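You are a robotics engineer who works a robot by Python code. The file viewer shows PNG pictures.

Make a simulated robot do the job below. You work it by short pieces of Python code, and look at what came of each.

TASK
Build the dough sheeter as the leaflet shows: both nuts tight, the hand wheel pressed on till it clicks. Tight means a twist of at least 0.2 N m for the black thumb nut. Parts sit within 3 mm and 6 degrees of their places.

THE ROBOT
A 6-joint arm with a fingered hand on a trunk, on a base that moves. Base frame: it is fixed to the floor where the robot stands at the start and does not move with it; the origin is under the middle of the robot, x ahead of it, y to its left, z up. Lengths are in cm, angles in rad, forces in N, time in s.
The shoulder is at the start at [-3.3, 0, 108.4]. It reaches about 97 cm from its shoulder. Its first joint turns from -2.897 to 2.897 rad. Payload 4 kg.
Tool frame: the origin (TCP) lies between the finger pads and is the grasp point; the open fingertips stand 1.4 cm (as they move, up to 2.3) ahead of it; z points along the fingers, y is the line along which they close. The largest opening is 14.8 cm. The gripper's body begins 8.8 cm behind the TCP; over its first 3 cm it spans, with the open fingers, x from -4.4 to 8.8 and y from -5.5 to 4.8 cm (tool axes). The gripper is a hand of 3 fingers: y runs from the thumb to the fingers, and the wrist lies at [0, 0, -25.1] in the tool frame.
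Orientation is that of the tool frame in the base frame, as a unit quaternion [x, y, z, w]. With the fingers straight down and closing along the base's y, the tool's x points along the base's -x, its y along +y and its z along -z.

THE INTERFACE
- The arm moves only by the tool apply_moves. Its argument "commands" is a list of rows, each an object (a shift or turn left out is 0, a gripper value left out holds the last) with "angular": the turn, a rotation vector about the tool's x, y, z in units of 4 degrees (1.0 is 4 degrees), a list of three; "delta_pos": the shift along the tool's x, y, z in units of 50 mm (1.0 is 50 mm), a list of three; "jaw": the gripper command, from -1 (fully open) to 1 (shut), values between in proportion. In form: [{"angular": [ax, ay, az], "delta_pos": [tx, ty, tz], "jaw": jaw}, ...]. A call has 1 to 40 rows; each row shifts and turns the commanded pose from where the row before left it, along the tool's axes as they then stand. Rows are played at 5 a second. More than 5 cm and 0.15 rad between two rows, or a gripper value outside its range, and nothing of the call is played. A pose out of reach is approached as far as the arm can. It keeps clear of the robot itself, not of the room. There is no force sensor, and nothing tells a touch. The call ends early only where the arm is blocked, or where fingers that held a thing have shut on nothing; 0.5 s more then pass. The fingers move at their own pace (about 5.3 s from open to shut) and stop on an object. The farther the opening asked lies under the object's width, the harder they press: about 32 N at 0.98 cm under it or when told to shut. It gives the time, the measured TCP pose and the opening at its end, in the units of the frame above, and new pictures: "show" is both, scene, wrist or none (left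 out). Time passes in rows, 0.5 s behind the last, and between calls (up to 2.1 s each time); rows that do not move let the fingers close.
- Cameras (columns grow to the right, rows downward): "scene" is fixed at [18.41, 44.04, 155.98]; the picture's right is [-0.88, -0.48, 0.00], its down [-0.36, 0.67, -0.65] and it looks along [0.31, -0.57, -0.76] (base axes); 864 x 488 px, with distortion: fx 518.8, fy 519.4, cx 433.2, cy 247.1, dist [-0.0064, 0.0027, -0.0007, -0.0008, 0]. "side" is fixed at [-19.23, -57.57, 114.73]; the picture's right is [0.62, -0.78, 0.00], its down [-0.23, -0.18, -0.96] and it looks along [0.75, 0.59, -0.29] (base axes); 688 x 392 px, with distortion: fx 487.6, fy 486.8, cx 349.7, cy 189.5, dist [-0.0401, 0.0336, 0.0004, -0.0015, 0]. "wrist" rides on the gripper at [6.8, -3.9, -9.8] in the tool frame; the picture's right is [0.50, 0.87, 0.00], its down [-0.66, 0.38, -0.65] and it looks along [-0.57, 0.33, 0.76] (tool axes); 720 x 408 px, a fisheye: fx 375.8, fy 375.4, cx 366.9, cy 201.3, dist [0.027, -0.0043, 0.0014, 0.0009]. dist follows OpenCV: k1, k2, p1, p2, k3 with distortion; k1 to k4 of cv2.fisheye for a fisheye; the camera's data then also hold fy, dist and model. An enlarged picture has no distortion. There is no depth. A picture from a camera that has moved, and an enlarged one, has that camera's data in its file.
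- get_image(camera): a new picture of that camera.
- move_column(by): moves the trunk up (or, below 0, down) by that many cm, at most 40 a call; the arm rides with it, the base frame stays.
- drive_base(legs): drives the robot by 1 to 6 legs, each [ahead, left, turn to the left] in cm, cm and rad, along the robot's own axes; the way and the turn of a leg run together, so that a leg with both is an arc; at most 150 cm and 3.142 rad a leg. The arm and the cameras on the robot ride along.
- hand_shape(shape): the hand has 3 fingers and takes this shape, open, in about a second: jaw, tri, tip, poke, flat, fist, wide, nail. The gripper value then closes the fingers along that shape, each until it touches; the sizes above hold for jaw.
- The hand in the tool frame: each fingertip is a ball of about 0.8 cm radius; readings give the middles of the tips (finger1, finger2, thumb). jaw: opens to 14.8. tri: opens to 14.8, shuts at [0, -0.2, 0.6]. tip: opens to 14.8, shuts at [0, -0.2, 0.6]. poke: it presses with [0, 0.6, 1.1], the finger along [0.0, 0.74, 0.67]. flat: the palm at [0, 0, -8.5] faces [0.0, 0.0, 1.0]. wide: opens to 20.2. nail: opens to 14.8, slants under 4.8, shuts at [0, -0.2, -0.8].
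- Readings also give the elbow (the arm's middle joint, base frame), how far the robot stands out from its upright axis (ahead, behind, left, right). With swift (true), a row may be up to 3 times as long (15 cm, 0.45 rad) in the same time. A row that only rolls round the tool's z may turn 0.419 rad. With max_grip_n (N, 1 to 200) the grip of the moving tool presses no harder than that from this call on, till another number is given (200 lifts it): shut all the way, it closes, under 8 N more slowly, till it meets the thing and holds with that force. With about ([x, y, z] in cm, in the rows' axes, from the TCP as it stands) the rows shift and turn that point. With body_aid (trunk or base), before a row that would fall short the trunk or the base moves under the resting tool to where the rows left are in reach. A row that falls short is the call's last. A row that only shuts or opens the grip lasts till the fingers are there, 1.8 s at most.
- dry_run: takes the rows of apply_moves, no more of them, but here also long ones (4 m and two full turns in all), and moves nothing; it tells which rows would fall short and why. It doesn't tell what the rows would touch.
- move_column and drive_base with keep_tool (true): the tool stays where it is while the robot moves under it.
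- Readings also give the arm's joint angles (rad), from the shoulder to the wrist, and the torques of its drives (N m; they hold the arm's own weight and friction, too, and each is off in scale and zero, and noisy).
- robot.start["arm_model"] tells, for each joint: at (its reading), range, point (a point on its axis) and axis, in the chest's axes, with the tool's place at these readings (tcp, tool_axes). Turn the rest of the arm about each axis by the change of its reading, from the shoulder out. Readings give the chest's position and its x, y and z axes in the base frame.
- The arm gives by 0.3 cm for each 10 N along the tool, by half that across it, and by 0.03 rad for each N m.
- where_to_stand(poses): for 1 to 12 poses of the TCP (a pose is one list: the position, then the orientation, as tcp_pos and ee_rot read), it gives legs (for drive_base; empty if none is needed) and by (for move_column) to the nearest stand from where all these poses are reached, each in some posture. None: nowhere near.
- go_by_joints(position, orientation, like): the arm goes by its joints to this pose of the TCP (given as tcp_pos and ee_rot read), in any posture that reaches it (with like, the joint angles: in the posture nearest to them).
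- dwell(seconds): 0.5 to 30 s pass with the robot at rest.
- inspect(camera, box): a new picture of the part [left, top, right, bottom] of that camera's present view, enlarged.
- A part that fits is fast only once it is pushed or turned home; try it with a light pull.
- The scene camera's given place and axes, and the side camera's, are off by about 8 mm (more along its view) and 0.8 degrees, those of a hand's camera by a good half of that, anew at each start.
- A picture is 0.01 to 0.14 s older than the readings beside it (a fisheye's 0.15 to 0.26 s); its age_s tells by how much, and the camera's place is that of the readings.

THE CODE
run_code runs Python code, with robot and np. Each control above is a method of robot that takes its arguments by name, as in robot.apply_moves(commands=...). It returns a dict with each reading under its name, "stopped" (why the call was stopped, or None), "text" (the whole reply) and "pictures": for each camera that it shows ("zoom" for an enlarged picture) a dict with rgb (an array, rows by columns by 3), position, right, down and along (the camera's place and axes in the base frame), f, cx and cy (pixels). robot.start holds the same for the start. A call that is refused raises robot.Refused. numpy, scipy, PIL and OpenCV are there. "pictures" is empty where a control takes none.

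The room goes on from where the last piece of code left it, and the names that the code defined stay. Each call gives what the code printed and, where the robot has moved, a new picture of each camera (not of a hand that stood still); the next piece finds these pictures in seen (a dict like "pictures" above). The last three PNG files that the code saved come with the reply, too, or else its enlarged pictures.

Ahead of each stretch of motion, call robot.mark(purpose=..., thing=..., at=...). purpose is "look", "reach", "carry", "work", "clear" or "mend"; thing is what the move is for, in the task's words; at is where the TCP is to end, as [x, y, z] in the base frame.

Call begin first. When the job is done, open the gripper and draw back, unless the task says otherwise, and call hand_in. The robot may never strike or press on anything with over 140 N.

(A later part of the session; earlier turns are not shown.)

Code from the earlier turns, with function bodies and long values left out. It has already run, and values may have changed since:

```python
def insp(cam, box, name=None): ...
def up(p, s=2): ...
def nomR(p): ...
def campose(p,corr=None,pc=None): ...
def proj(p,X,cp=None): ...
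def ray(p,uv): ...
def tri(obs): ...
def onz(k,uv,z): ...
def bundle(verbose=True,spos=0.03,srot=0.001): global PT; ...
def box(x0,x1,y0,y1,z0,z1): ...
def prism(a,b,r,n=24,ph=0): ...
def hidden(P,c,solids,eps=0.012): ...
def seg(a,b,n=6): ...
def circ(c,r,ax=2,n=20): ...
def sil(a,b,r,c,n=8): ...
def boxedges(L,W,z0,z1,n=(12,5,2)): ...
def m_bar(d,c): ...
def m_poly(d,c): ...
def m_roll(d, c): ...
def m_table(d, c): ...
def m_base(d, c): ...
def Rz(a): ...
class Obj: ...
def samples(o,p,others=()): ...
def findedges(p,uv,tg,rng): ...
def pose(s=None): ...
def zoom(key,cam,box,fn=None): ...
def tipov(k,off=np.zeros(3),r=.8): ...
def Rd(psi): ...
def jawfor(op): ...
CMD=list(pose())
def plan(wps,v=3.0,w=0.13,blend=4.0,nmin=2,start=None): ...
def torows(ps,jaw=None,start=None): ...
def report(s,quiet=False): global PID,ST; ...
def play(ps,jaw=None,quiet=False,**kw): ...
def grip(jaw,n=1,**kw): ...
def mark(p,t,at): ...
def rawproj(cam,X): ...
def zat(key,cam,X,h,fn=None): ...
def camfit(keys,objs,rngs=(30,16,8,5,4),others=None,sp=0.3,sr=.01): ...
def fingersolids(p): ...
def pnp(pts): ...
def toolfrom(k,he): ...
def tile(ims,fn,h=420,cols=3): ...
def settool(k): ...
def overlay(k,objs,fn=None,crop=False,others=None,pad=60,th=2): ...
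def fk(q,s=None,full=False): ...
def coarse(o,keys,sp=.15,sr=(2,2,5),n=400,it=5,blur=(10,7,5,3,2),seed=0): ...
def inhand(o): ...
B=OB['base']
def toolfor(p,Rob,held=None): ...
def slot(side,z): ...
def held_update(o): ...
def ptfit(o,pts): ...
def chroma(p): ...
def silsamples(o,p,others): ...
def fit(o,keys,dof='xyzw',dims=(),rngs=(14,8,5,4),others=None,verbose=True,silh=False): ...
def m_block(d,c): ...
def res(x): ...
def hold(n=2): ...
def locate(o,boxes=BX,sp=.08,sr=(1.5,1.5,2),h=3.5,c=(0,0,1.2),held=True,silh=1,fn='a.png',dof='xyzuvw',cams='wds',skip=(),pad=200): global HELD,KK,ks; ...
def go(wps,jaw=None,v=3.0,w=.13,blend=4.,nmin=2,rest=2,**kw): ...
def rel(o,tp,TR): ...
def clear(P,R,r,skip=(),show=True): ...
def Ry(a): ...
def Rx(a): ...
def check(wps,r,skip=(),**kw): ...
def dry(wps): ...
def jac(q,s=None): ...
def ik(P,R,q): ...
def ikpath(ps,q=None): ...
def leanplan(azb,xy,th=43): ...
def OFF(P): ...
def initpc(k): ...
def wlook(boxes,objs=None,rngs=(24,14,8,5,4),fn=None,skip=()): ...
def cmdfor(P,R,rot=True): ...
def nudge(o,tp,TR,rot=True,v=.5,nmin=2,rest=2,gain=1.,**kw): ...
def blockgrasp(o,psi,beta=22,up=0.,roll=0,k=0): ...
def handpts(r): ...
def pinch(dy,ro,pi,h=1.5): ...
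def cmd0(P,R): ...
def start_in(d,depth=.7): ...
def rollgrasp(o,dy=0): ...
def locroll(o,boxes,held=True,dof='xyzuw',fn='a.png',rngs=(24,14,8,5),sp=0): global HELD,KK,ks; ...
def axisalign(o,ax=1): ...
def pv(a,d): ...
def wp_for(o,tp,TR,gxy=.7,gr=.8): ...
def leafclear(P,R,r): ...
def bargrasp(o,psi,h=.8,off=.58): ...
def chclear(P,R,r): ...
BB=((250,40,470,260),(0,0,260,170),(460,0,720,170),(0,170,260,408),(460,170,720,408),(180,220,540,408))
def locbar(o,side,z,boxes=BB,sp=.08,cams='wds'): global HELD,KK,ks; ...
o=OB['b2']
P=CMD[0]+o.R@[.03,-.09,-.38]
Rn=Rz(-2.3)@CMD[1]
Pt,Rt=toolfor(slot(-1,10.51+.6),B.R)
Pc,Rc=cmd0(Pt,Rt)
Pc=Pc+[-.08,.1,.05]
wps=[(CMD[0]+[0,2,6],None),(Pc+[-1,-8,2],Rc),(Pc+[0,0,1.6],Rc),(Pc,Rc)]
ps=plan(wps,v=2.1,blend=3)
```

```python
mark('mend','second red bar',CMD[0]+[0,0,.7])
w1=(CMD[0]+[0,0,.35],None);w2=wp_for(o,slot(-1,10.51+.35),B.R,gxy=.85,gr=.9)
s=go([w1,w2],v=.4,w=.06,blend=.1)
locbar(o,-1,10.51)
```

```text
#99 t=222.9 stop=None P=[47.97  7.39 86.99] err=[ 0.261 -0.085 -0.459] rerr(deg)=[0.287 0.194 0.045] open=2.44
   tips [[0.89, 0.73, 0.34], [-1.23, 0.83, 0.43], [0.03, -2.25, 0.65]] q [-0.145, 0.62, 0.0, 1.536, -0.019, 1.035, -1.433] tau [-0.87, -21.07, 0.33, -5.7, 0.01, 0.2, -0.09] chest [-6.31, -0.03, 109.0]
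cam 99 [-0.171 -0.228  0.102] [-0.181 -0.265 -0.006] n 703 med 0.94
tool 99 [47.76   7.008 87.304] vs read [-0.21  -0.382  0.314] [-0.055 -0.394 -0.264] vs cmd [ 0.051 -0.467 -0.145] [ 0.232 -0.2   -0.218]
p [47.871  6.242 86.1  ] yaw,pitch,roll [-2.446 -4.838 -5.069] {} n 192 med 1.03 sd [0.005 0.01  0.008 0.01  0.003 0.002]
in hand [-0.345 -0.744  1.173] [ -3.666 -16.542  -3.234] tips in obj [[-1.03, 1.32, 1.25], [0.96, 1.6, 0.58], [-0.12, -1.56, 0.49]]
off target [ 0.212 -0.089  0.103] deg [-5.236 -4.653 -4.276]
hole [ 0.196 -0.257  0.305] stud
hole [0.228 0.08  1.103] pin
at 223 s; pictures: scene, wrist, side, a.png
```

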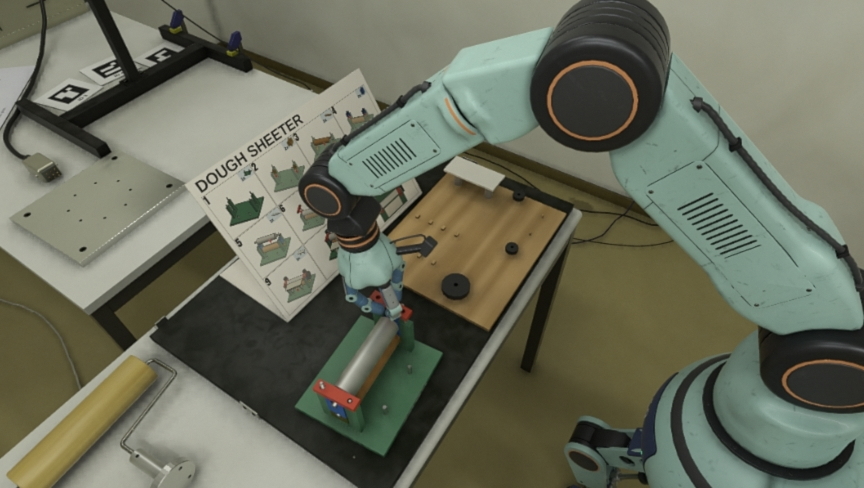

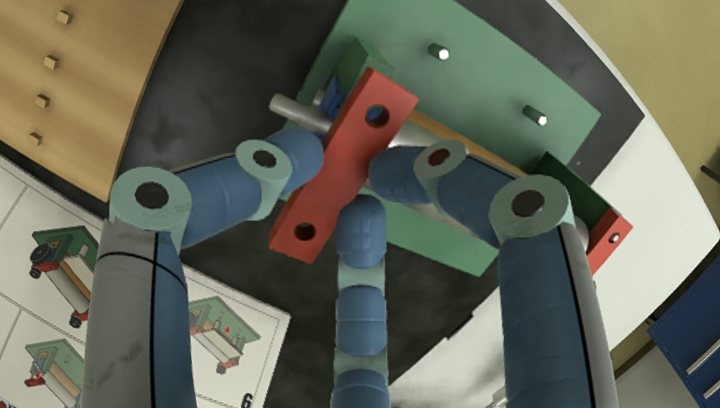

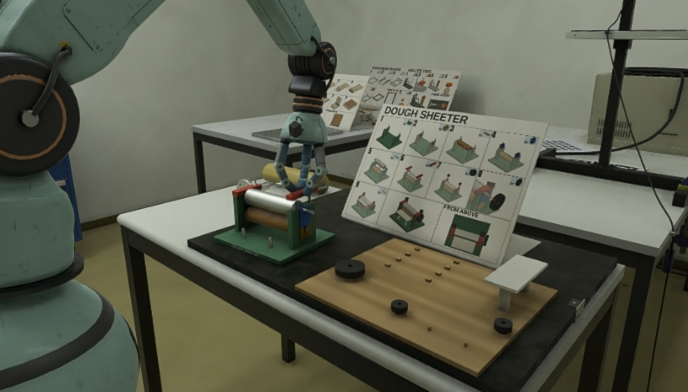

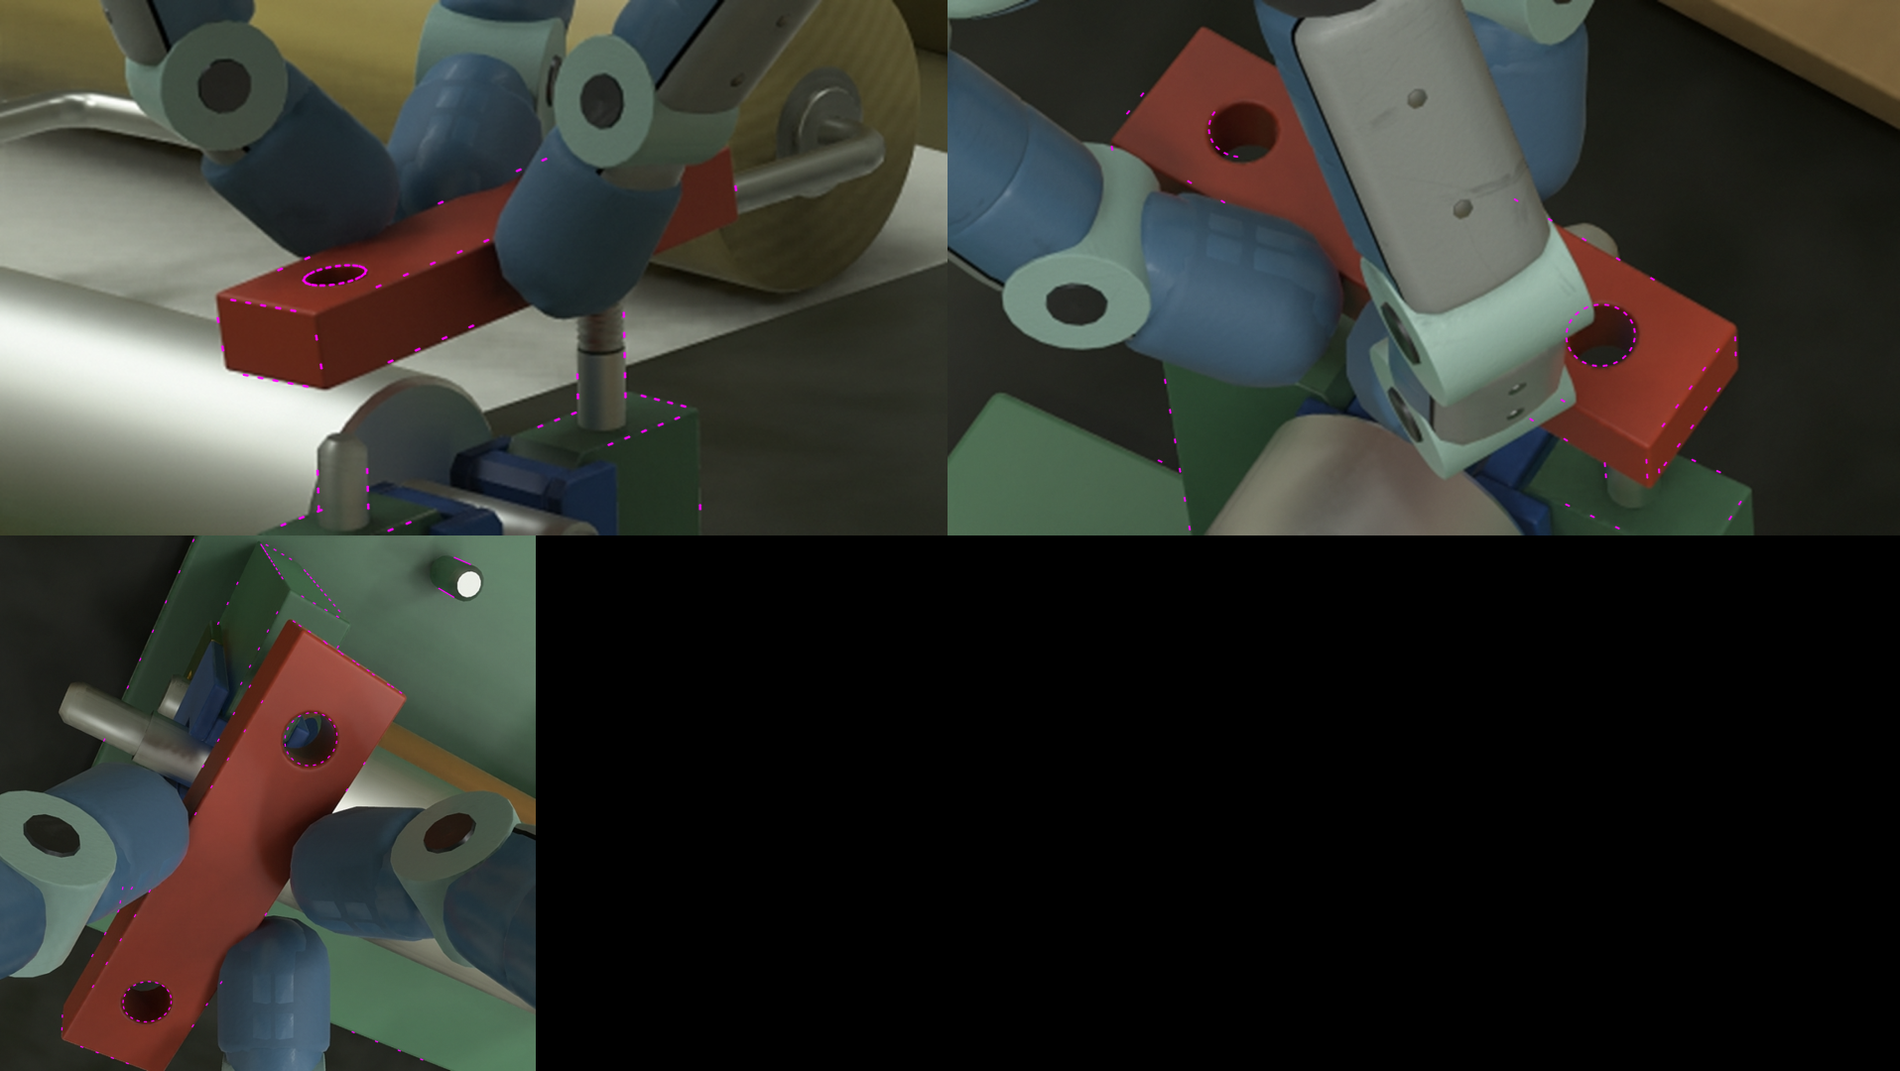

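```python
w2=wp_for(o,slot(-1,10.51+.3),B.R,gxy=.8,gr=.9)
s=go([w2],v=.4,w=.05)
locbar(o,-1,10.51)
```

```text
#100 t=224.6 stop=None P=[47.73  7.4  87.45] err=[ 0.147 -0.036 -0.259] rerr(deg)=[ 0.334 -0.2    0.023] open=2.44
   tips [[1.05, 0.79, 0.32], [-1.1, 0.84, 0.44], [0.03, -2.25, 0.65]] q [-0.113, 0.651, 0.0, 1.477, 0.056, 1.127, -1.585] tau [-0.95, -21.14, 0.16, -6.1, 0.12, 0.33, 0.01] chest [-6.31, -0.03, 108.99]
cam 100 [-0.072 -0.307  0.127] [ 0.036  0.129 -0.03 ] n 575 med 0.52
tool 100 [47.549  6.971 87.628] vs read [-0.181 -0.429  0.178] [ 0.137  0.053 -0.105] vs cmd [-0.033 -0.465 -0.081] [ 0.471 -0.147 -0.082]
p [47.61   6.334 86.335] yaw,pitch,roll [ 1.518 -0.002  0.13 ] {} n 206 med 1.18 sd [0.005 0.011 0.008 0.011 0.003 0.002]
in hand [-0.346 -0.728  1.196] [ -3.529 -16.082  -2.864] tips in obj [[-1.19, 1.37, 1.32], [0.84, 1.58, 0.63], [-0.12, -1.57, 0.53]]
off target [-0.046  0.01   0.339] deg [ 0.13  -0.002 -0.103]
hole [-0.048  0.006  0.34 ] stud
hole [-0.044  0.014  1.54 ] pin
at 225 s; pictures: scene, wrist, side, a.png
```

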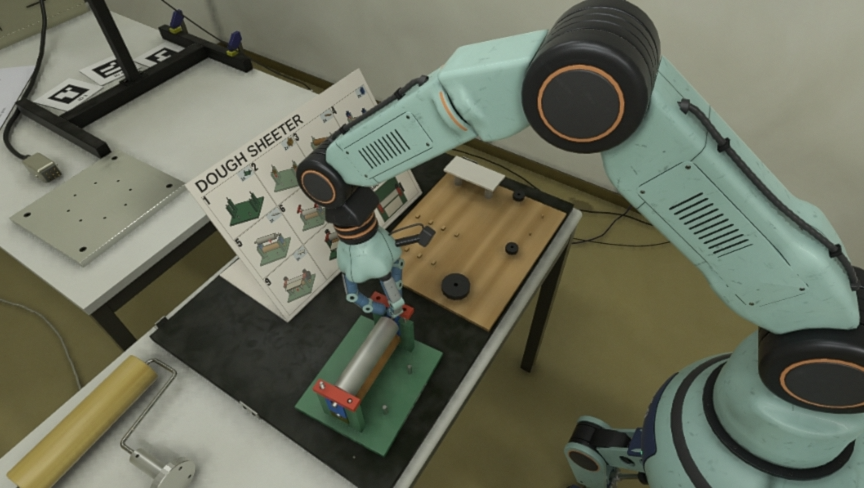

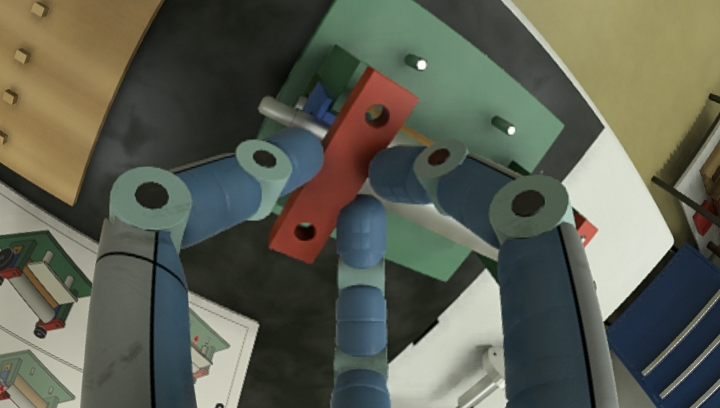

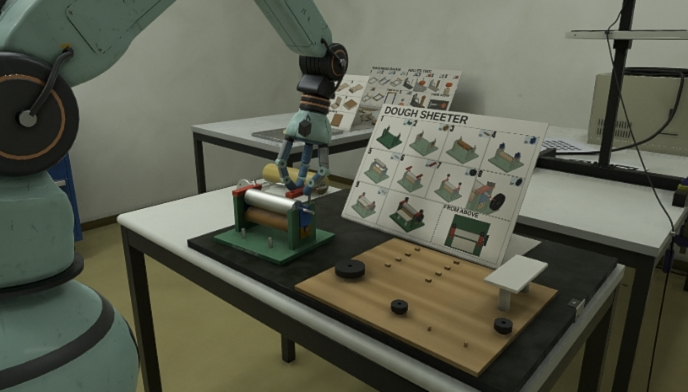

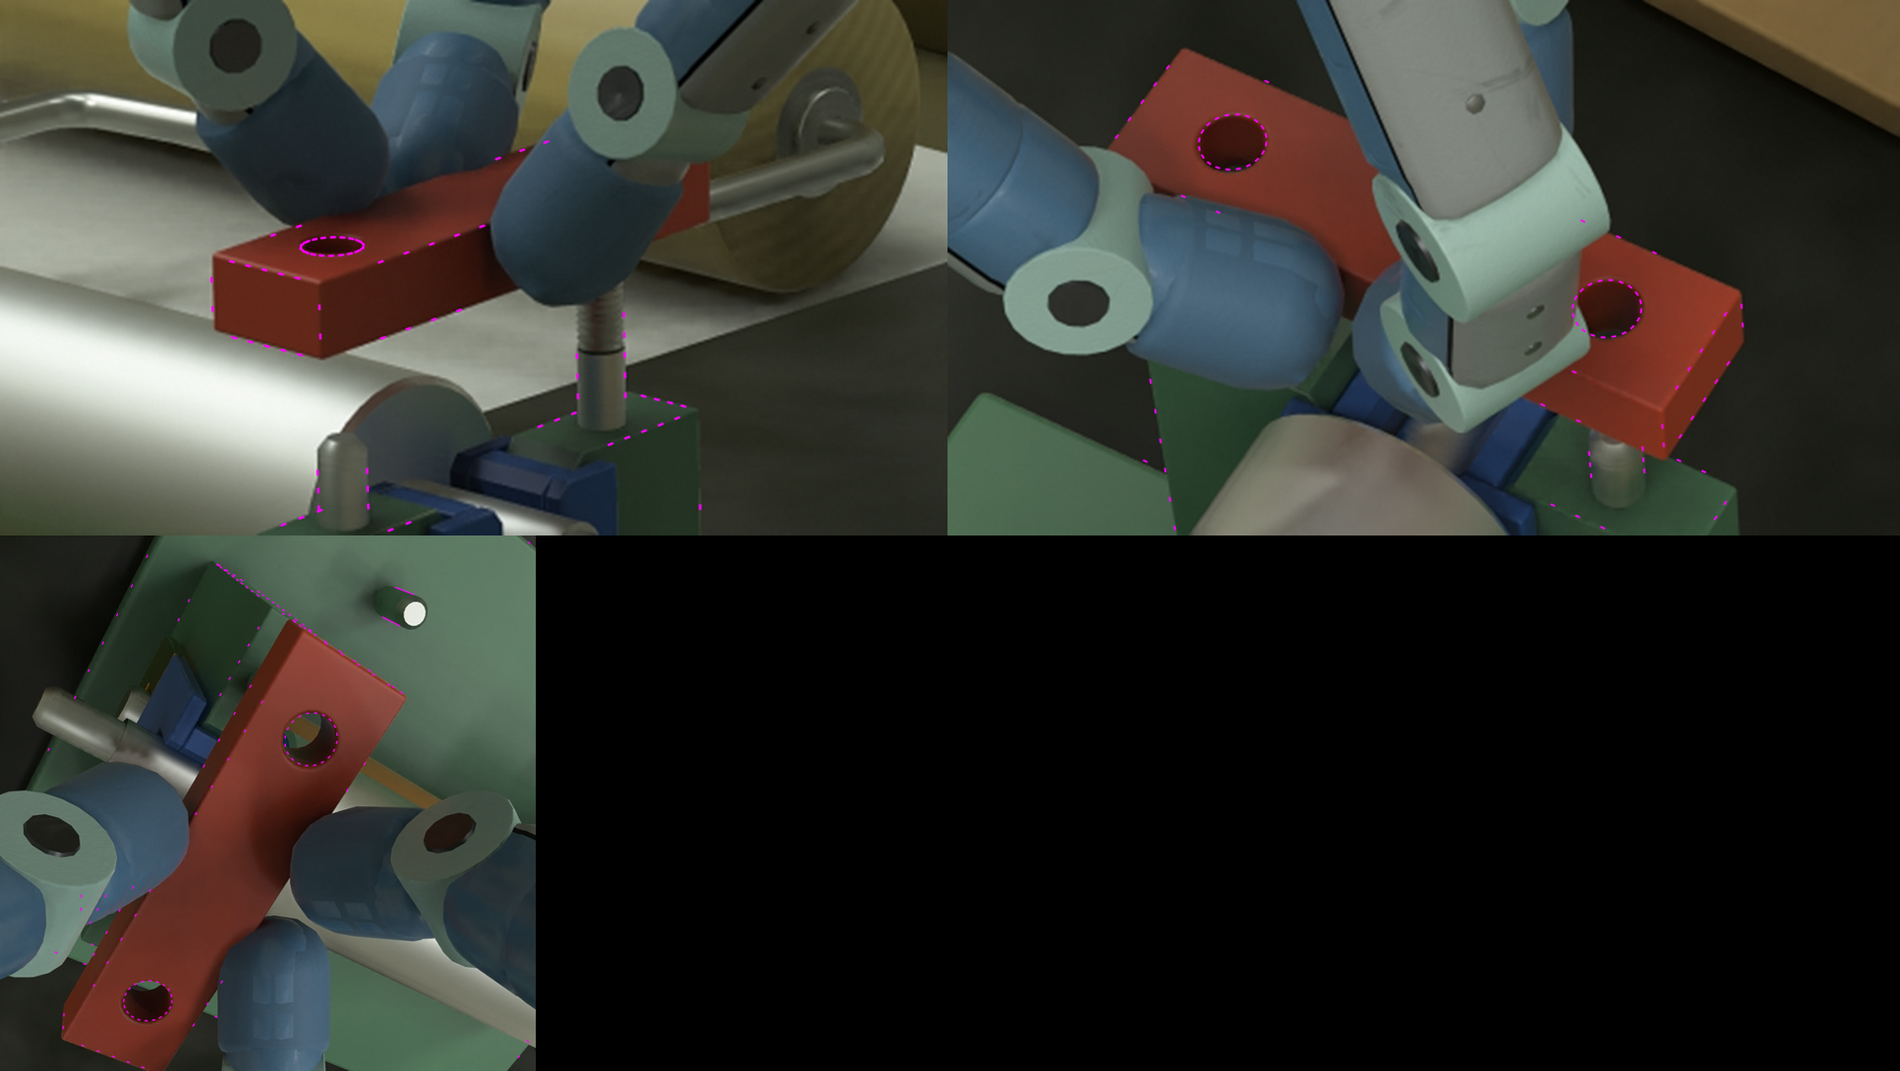

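```python
mark('carry','second red bar',CMD[0]+[0,0,-1.8])
s=go([(CMD[0]+[.01,0,-.27],None)],v=.3)
locbar(o,-1,10.51)
```

```text
#101 t=225.9 stop=None P=[47.6   7.41 87.04] err=[ 0.007 -0.026 -0.399] rerr(deg)=[ 0.221 -0.205  0.04 ] open=2.42
   tips [[1.13, 0.73, 0.43], [-1.1, 0.84, 0.44], [0.03, -2.19, 0.48]] q [-0.113, 0.656, 0.0, 1.477, 0.056, 1.122, -1.587] tau [-0.74, -21.28, 0.29, -5.65, 0.09, 0.37, -0.02] chest [-6.31, -0.03, 108.99]
cam 101 [-0.094 -0.134  0.091] [ 0.066  0.019 -0.036] n 495 med 0.52
tool 101 [47.549  6.994 87.288] vs read [-0.051 -0.416  0.248] [ 0.202  0.06  -0.149] vs cmd [-0.044 -0.442 -0.151] [ 0.422 -0.145 -0.11 ]
p [47.591  6.336 85.988] yaw,pitch,roll [ 3.862 -0.836 -0.765] {} n 199 med 1.03 sd [0.005 0.008 0.006 0.009 0.002 0.002]
in hand [-0.329 -0.746  1.208] [ -1.01  -16.782  -4.407] tips in obj [[-1.2, 1.36, 1.28], [0.93, 1.55, 0.64], [-0.11, -1.51, 0.68]]
off target [-0.065  0.013 -0.008] deg [-0.749 -0.851  2.235]
hole [-0.069  0.106  0.027] stud
hole [-0.062 -0.08   1.158] pin
at 226 s; pictures: scene, wrist, side, a.png
```

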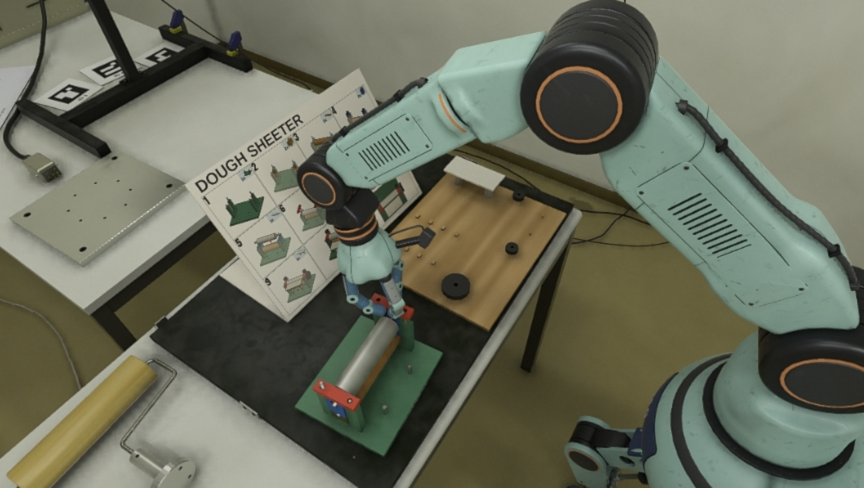

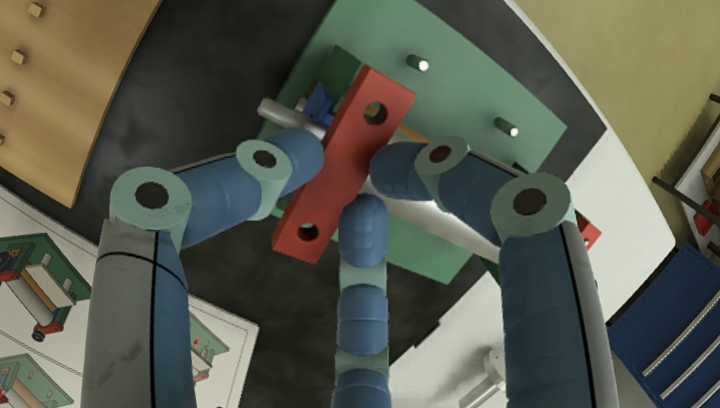

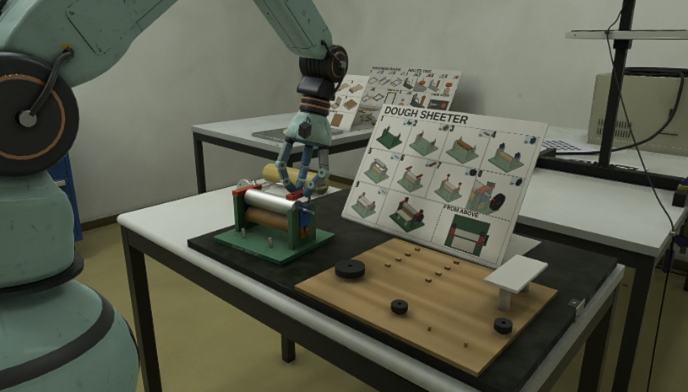

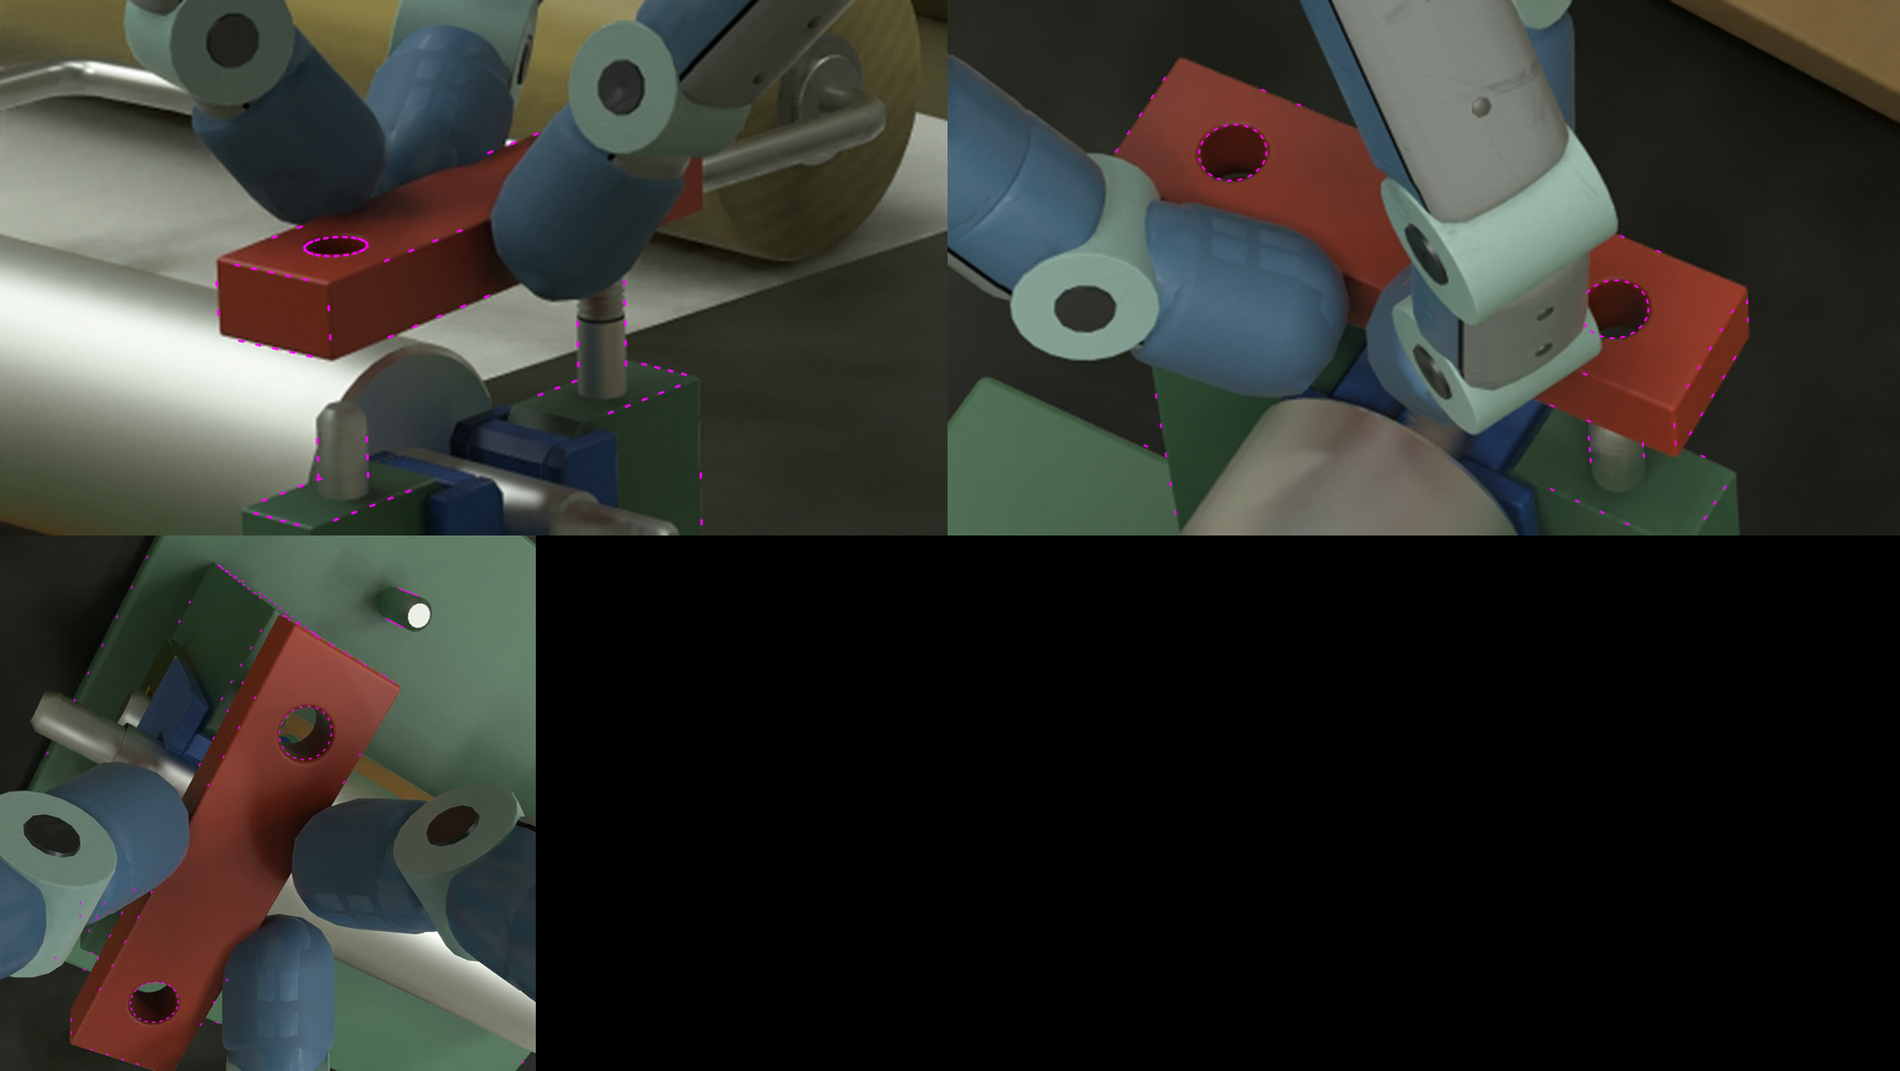

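```python
w1=wp_for(o,slot(-1,10.51-.02),B.R,gxy=.7,gr=.9);w2=(w1[0]+[0,0,-.2],w1[1])
s=go([w1,w2],v=.2,w=.04,blend=.02)
locbar(o,-1,10.51)
```

```text
#102 t=227.4 stop=None P=[47.86  7.45 87.05] err=[ 0.181  0.036 -0.185] rerr(deg)=[ 0.182 -0.096  0.132] open=2.33
   tips [[1.05, 0.86, 0.41], [-1.1, 0.84, 0.44], [0.05, -2.18, 0.49]] q [-0.101, 0.67, 0.0, 1.457, 0.079, 1.143, -1.574] tau [-1.03, -21.47, -0.17, -5.61, 0.09, 0.35, -0.02] chest [-6.31, -0.03, 108.99]
cam 102 [-0.09  -0.192  0.076] [ 0.103  0.054 -0.086] n 578 med 0.57
tool 102 [47.688  6.931 87.165] vs read [-0.172 -0.519  0.115] [ 0.194  0.113 -0.245] vs cmd [ 0.008 -0.483 -0.07 ] [ 0.375  0.016 -0.114]
p [47.691  6.296 85.86 ] yaw,pitch,roll [ 1.137 -0.681 -0.04 ] {} n 200 med 1.07 sd [0.004 0.009 0.006 0.01  0.002 0.002]
in hand [-0.335 -0.737  1.205] [ -1.695 -17.603  -4.139] tips in obj [[-1.12, 1.46, 1.3], [0.92, 1.56, 0.63], [-0.11, -1.51, 0.68]]
off target [ 0.034 -0.03  -0.137] deg [-0.043 -0.68  -0.485]
hole [ 0.032 -0.05  -0.107] stud
hole [ 0.035 -0.01   1.036] pin
at 227 s; pictures: scene, wrist, side, a.png
```

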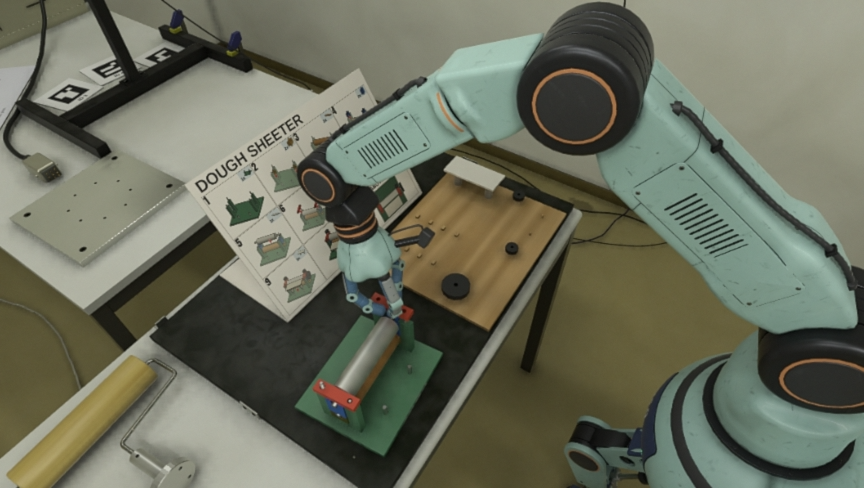

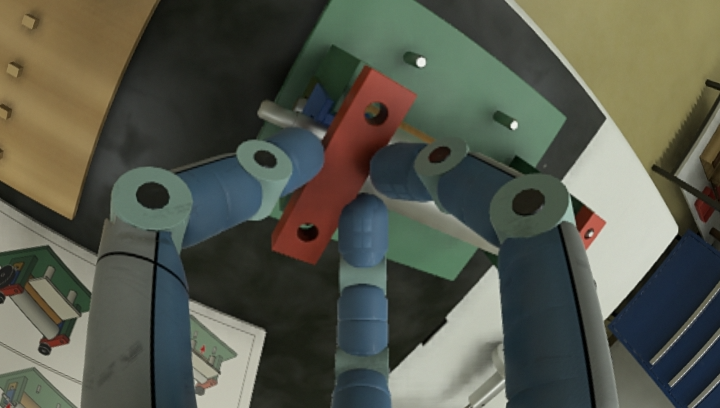

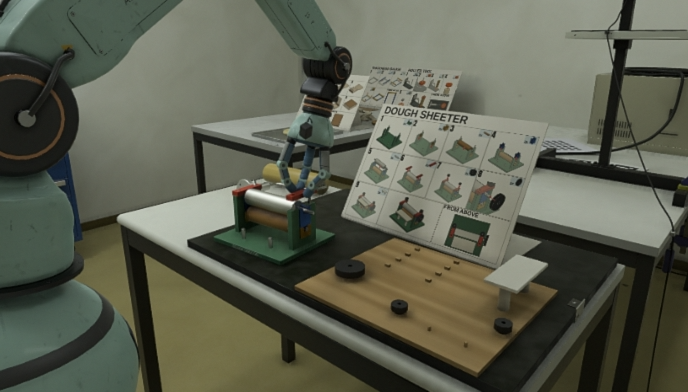

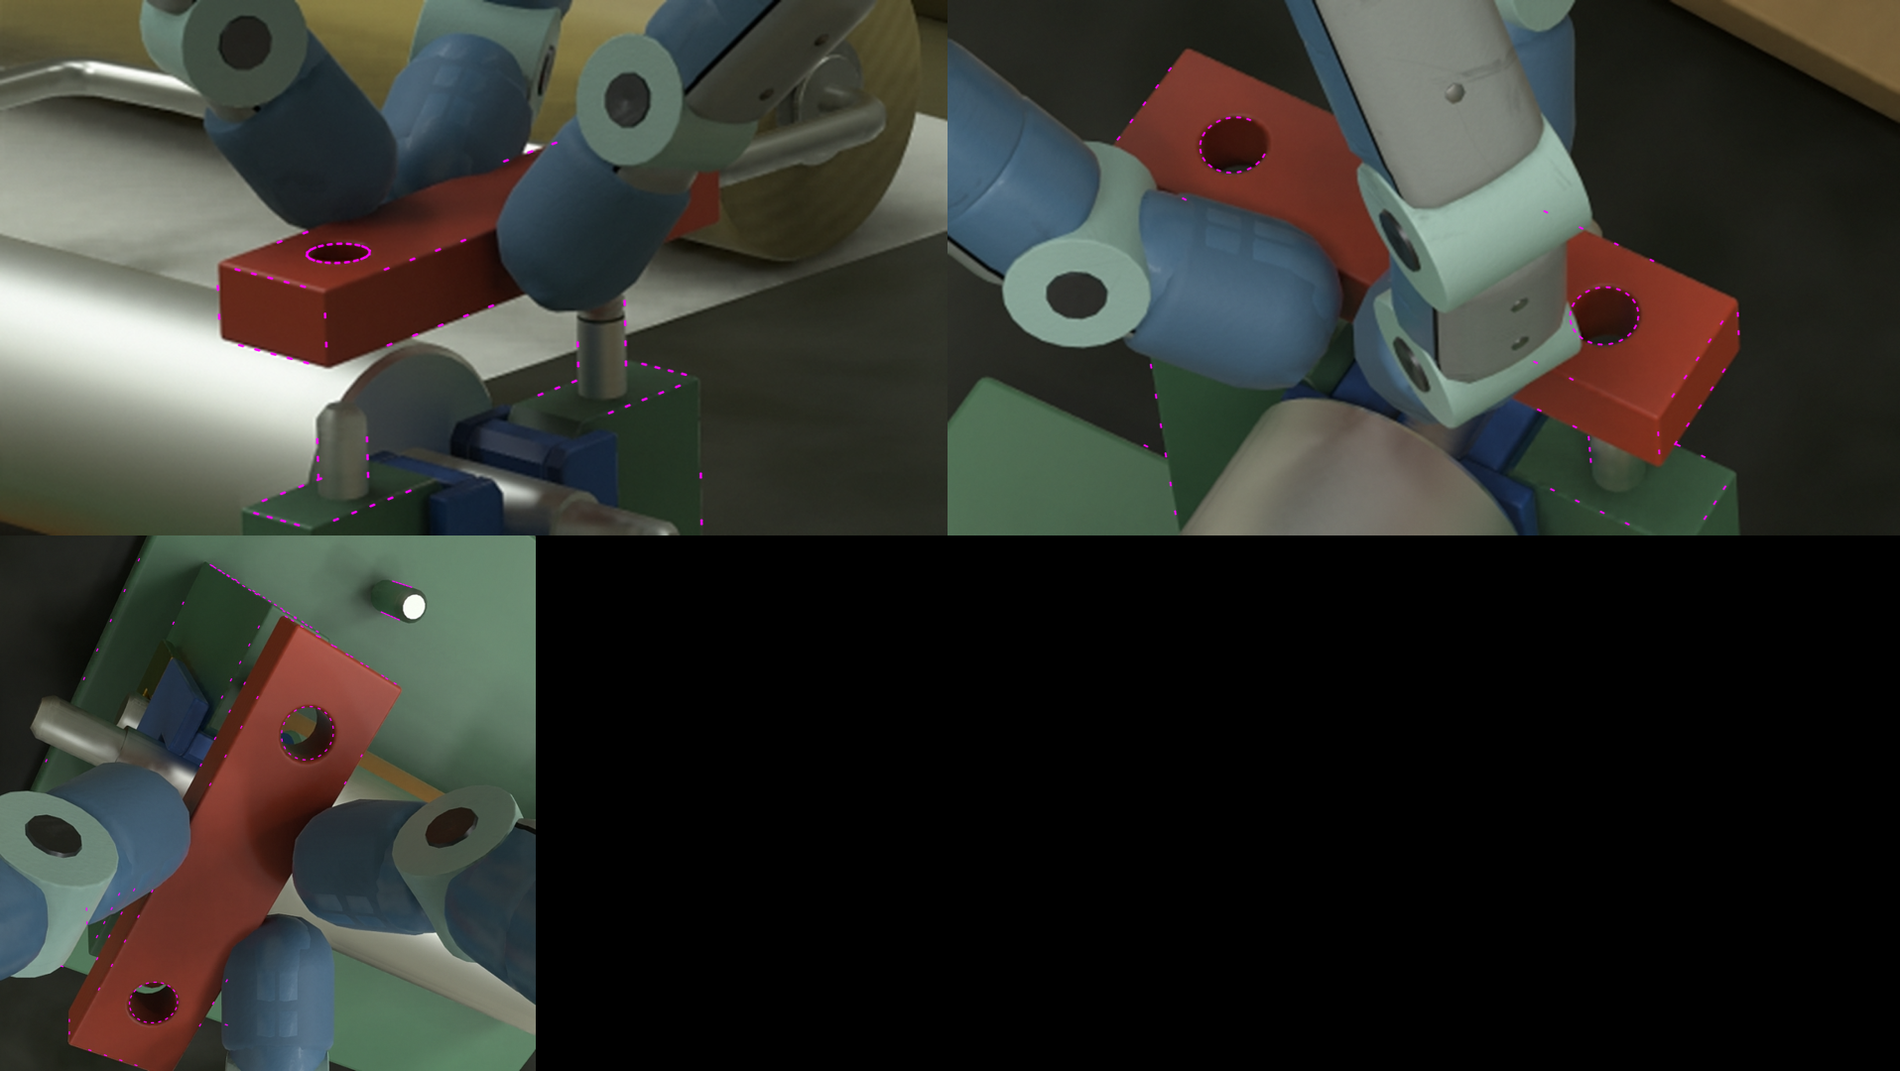

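```python
s=go([wp_for(o,slot(-1,10.51-.55),B.R,gxy=.8,gr=.7)],v=.25,w=.04)
locbar(o,-1,10.51)
```

```text
#103 t=228.7 stop=None P=[47.87  7.31 86.47] err=[ 0.211 -0.127 -0.352] rerr(deg)=[-0.093 -0.124 -0.271] open=2.33
   tips [[1.05, 0.86, 0.41], [-1.1, 0.84, 0.44], [-0.06, -2.1, 0.58]] q [-0.103, 0.681, 0.0, 1.452, 0.075, 1.143, -1.573] tau [-1.06, -21.0, 0.38, -6.09, 0.06, 0.42, 0.05] chest [-6.31, -0.03, 108.99]
cam 103 [-0.193 -0.131  0.145] [ 0.03   0.123 -0.056] n 598 med 0.59
tool 103 [47.636  6.915 86.707] vs read [-0.234 -0.395  0.237] [ 0.205  0.123 -0.176] vs cmd [-0.023 -0.522 -0.115] [ 0.111 -0.001 -0.448]
p [47.649  6.318 85.375] yaw,pitch,roll [ 0.366 -1.259  0.34 ] {} n 191 med 0.99 sd [0.006 0.011 0.012 0.01  0.005 0.003]
in hand [-0.366 -0.696  1.229] [ -2.442 -18.695  -3.301] tips in obj [[-1.14, 1.42, 1.33], [0.89, 1.53, 0.62], [-0.02, -1.45, 0.61]]
off target [-0.007 -0.007 -0.621] deg [ 0.326 -1.262 -1.251]
hole [-0.01  -0.059 -0.567] stud
hole [-0.004  0.046  0.528] pin
at 229 s; pictures: scene, wrist, side, a.png
```

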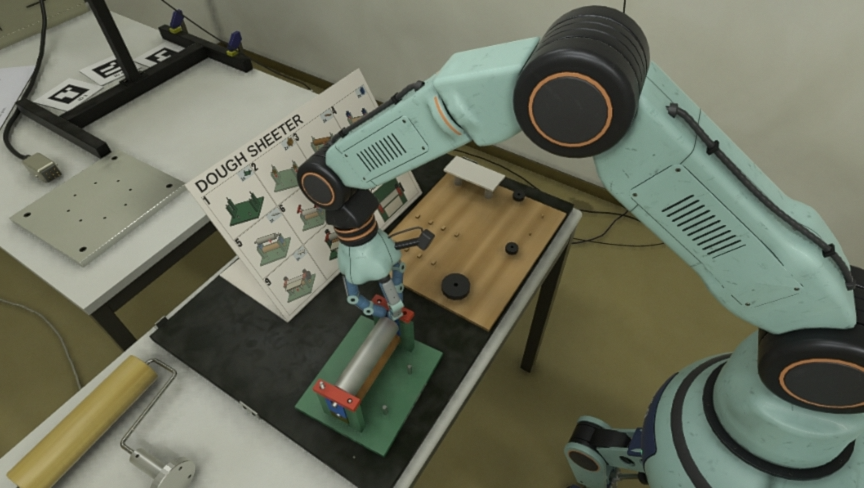

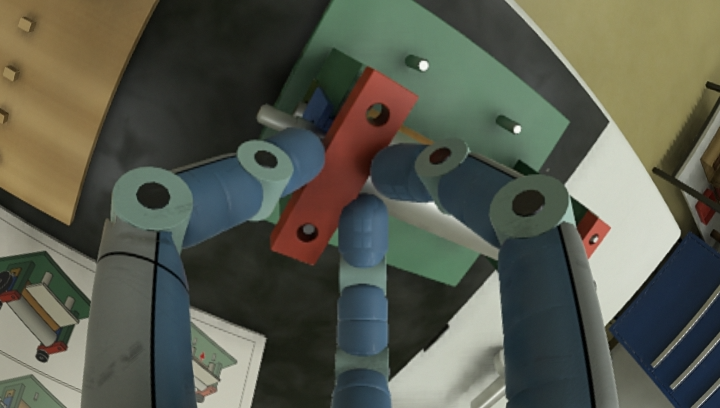

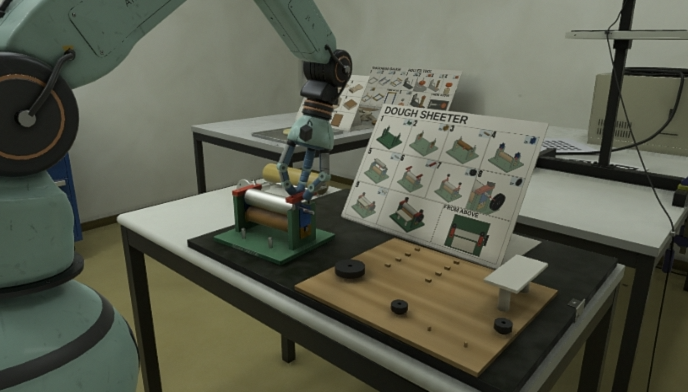

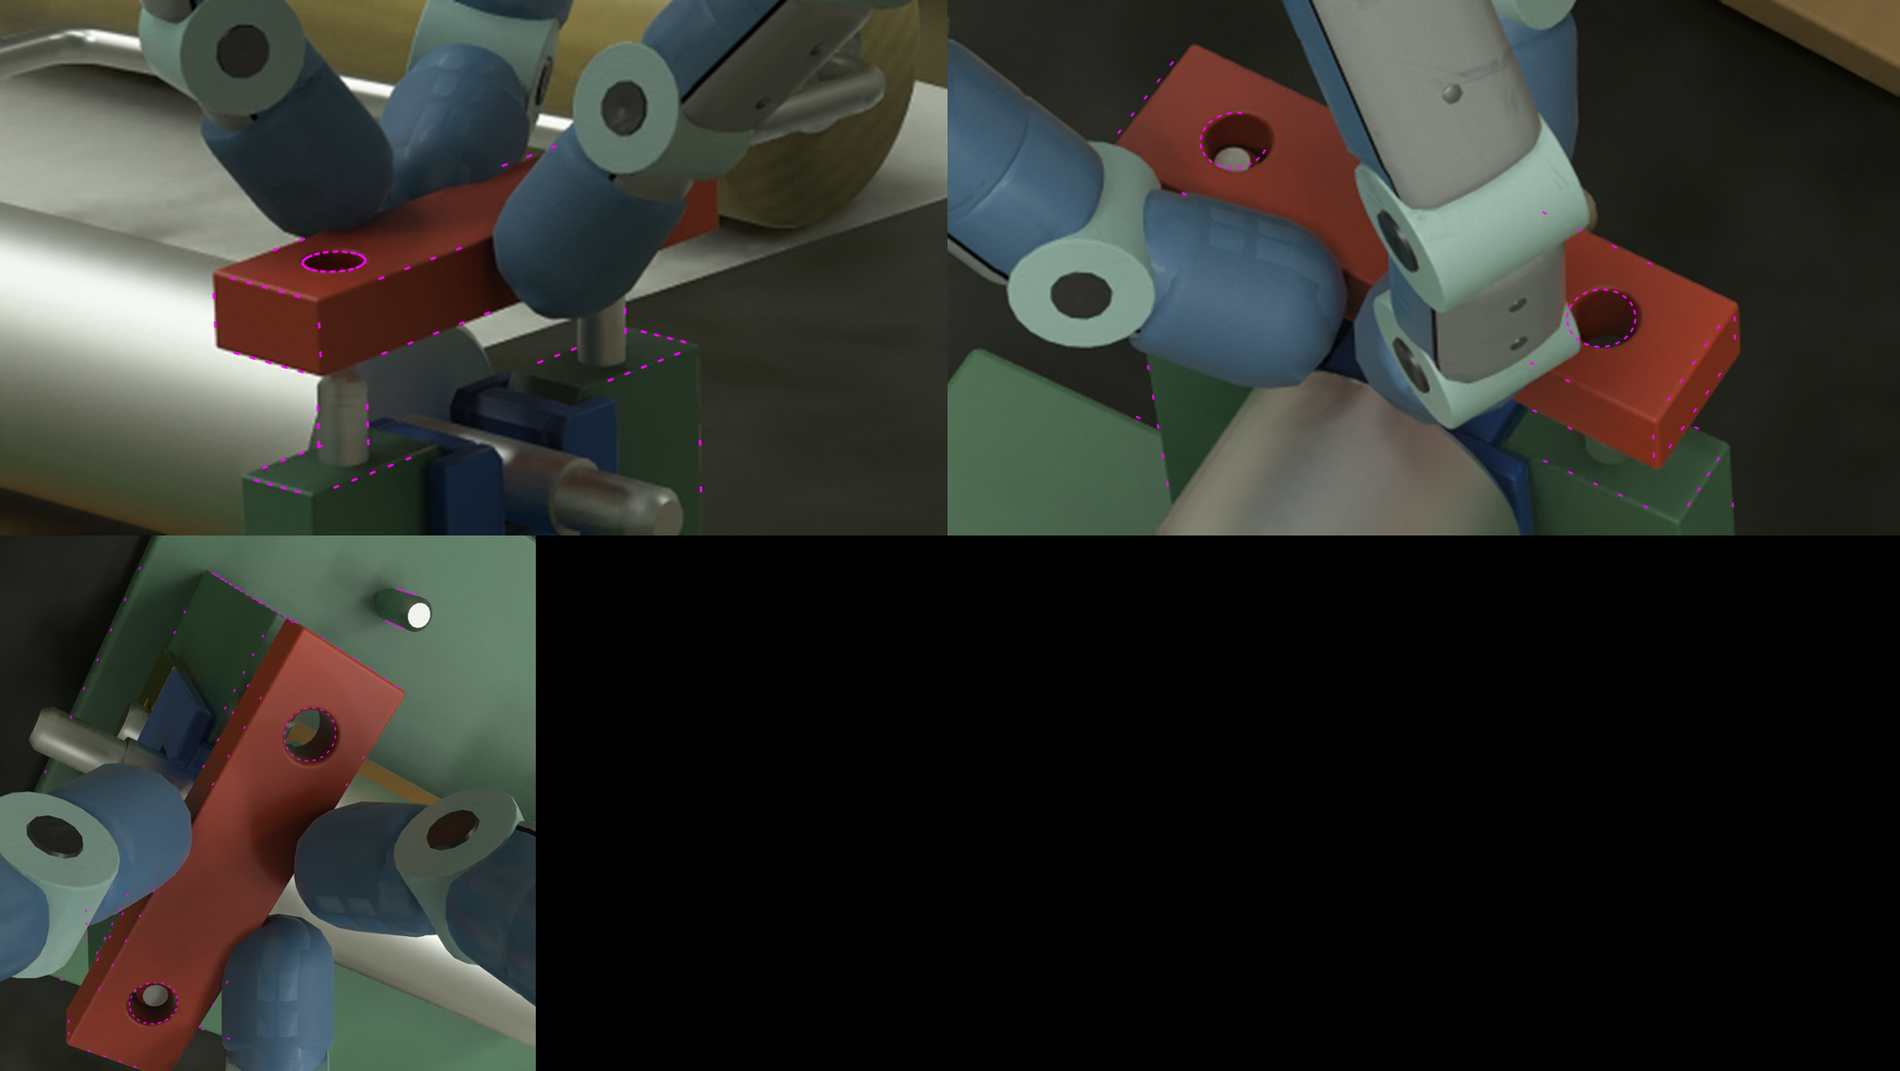

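```python
s=go([wp_for(o,slot(-1,9.25),B.R@Ry(-3.2),gxy=.8,gr=.85)],v=.25,w=.04)
locbar(o,-1,8.26)
```

```text
#104 t=230.2 stop=None P=[47.81  7.34 85.98] err=[ 0.195 -0.108 -0.199] rerr(deg)=[-0.069  0.102 -0.176] open=2.33
   tips [[1.05, 0.86, 0.41], [-1.1, 0.84, 0.44], [-0.06, -2.1, 0.58]] q [-0.108, 0.672, 0.0, 1.484, 0.063, 1.096, -1.581] tau [-0.83, -21.37, 0.01, -5.55, 0.11, 0.4, -0.03] chest [-6.31, -0.03, 108.99]
cam 104 [-0.084 -0.067  0.152] [-0.032 -0.033 -0.122] n 571 med 0.6
tool 104 [47.566  6.906 86.143] vs read [-0.244 -0.434  0.163] [ 0.131 -0.035 -0.201] vs cmd [-0.049 -0.542 -0.036] [ 0.062  0.067 -0.377]
p [47.615  6.287 84.849] yaw,pitch,roll [ 1.243 -2.408 -0.388] {} n 202 med 1.18 sd [0.005 0.009 0.007 0.009 0.003 0.002]
in hand [-0.344 -0.709  1.2  ] [ -2.74  -18.278  -3.599] tips in obj [[-1.15, 1.42, 1.3], [0.89, 1.55, 0.61], [-0.01, -1.44, 0.57]]
off target [-0.042 -0.037  1.102] deg [-0.395 -2.407 -0.386]
hole [-0.046 -0.053 -1.046] stud
hole [-0.038 -0.022 -0.047] pin
at 230 s; pictures: scene, wrist, side, a.png
```

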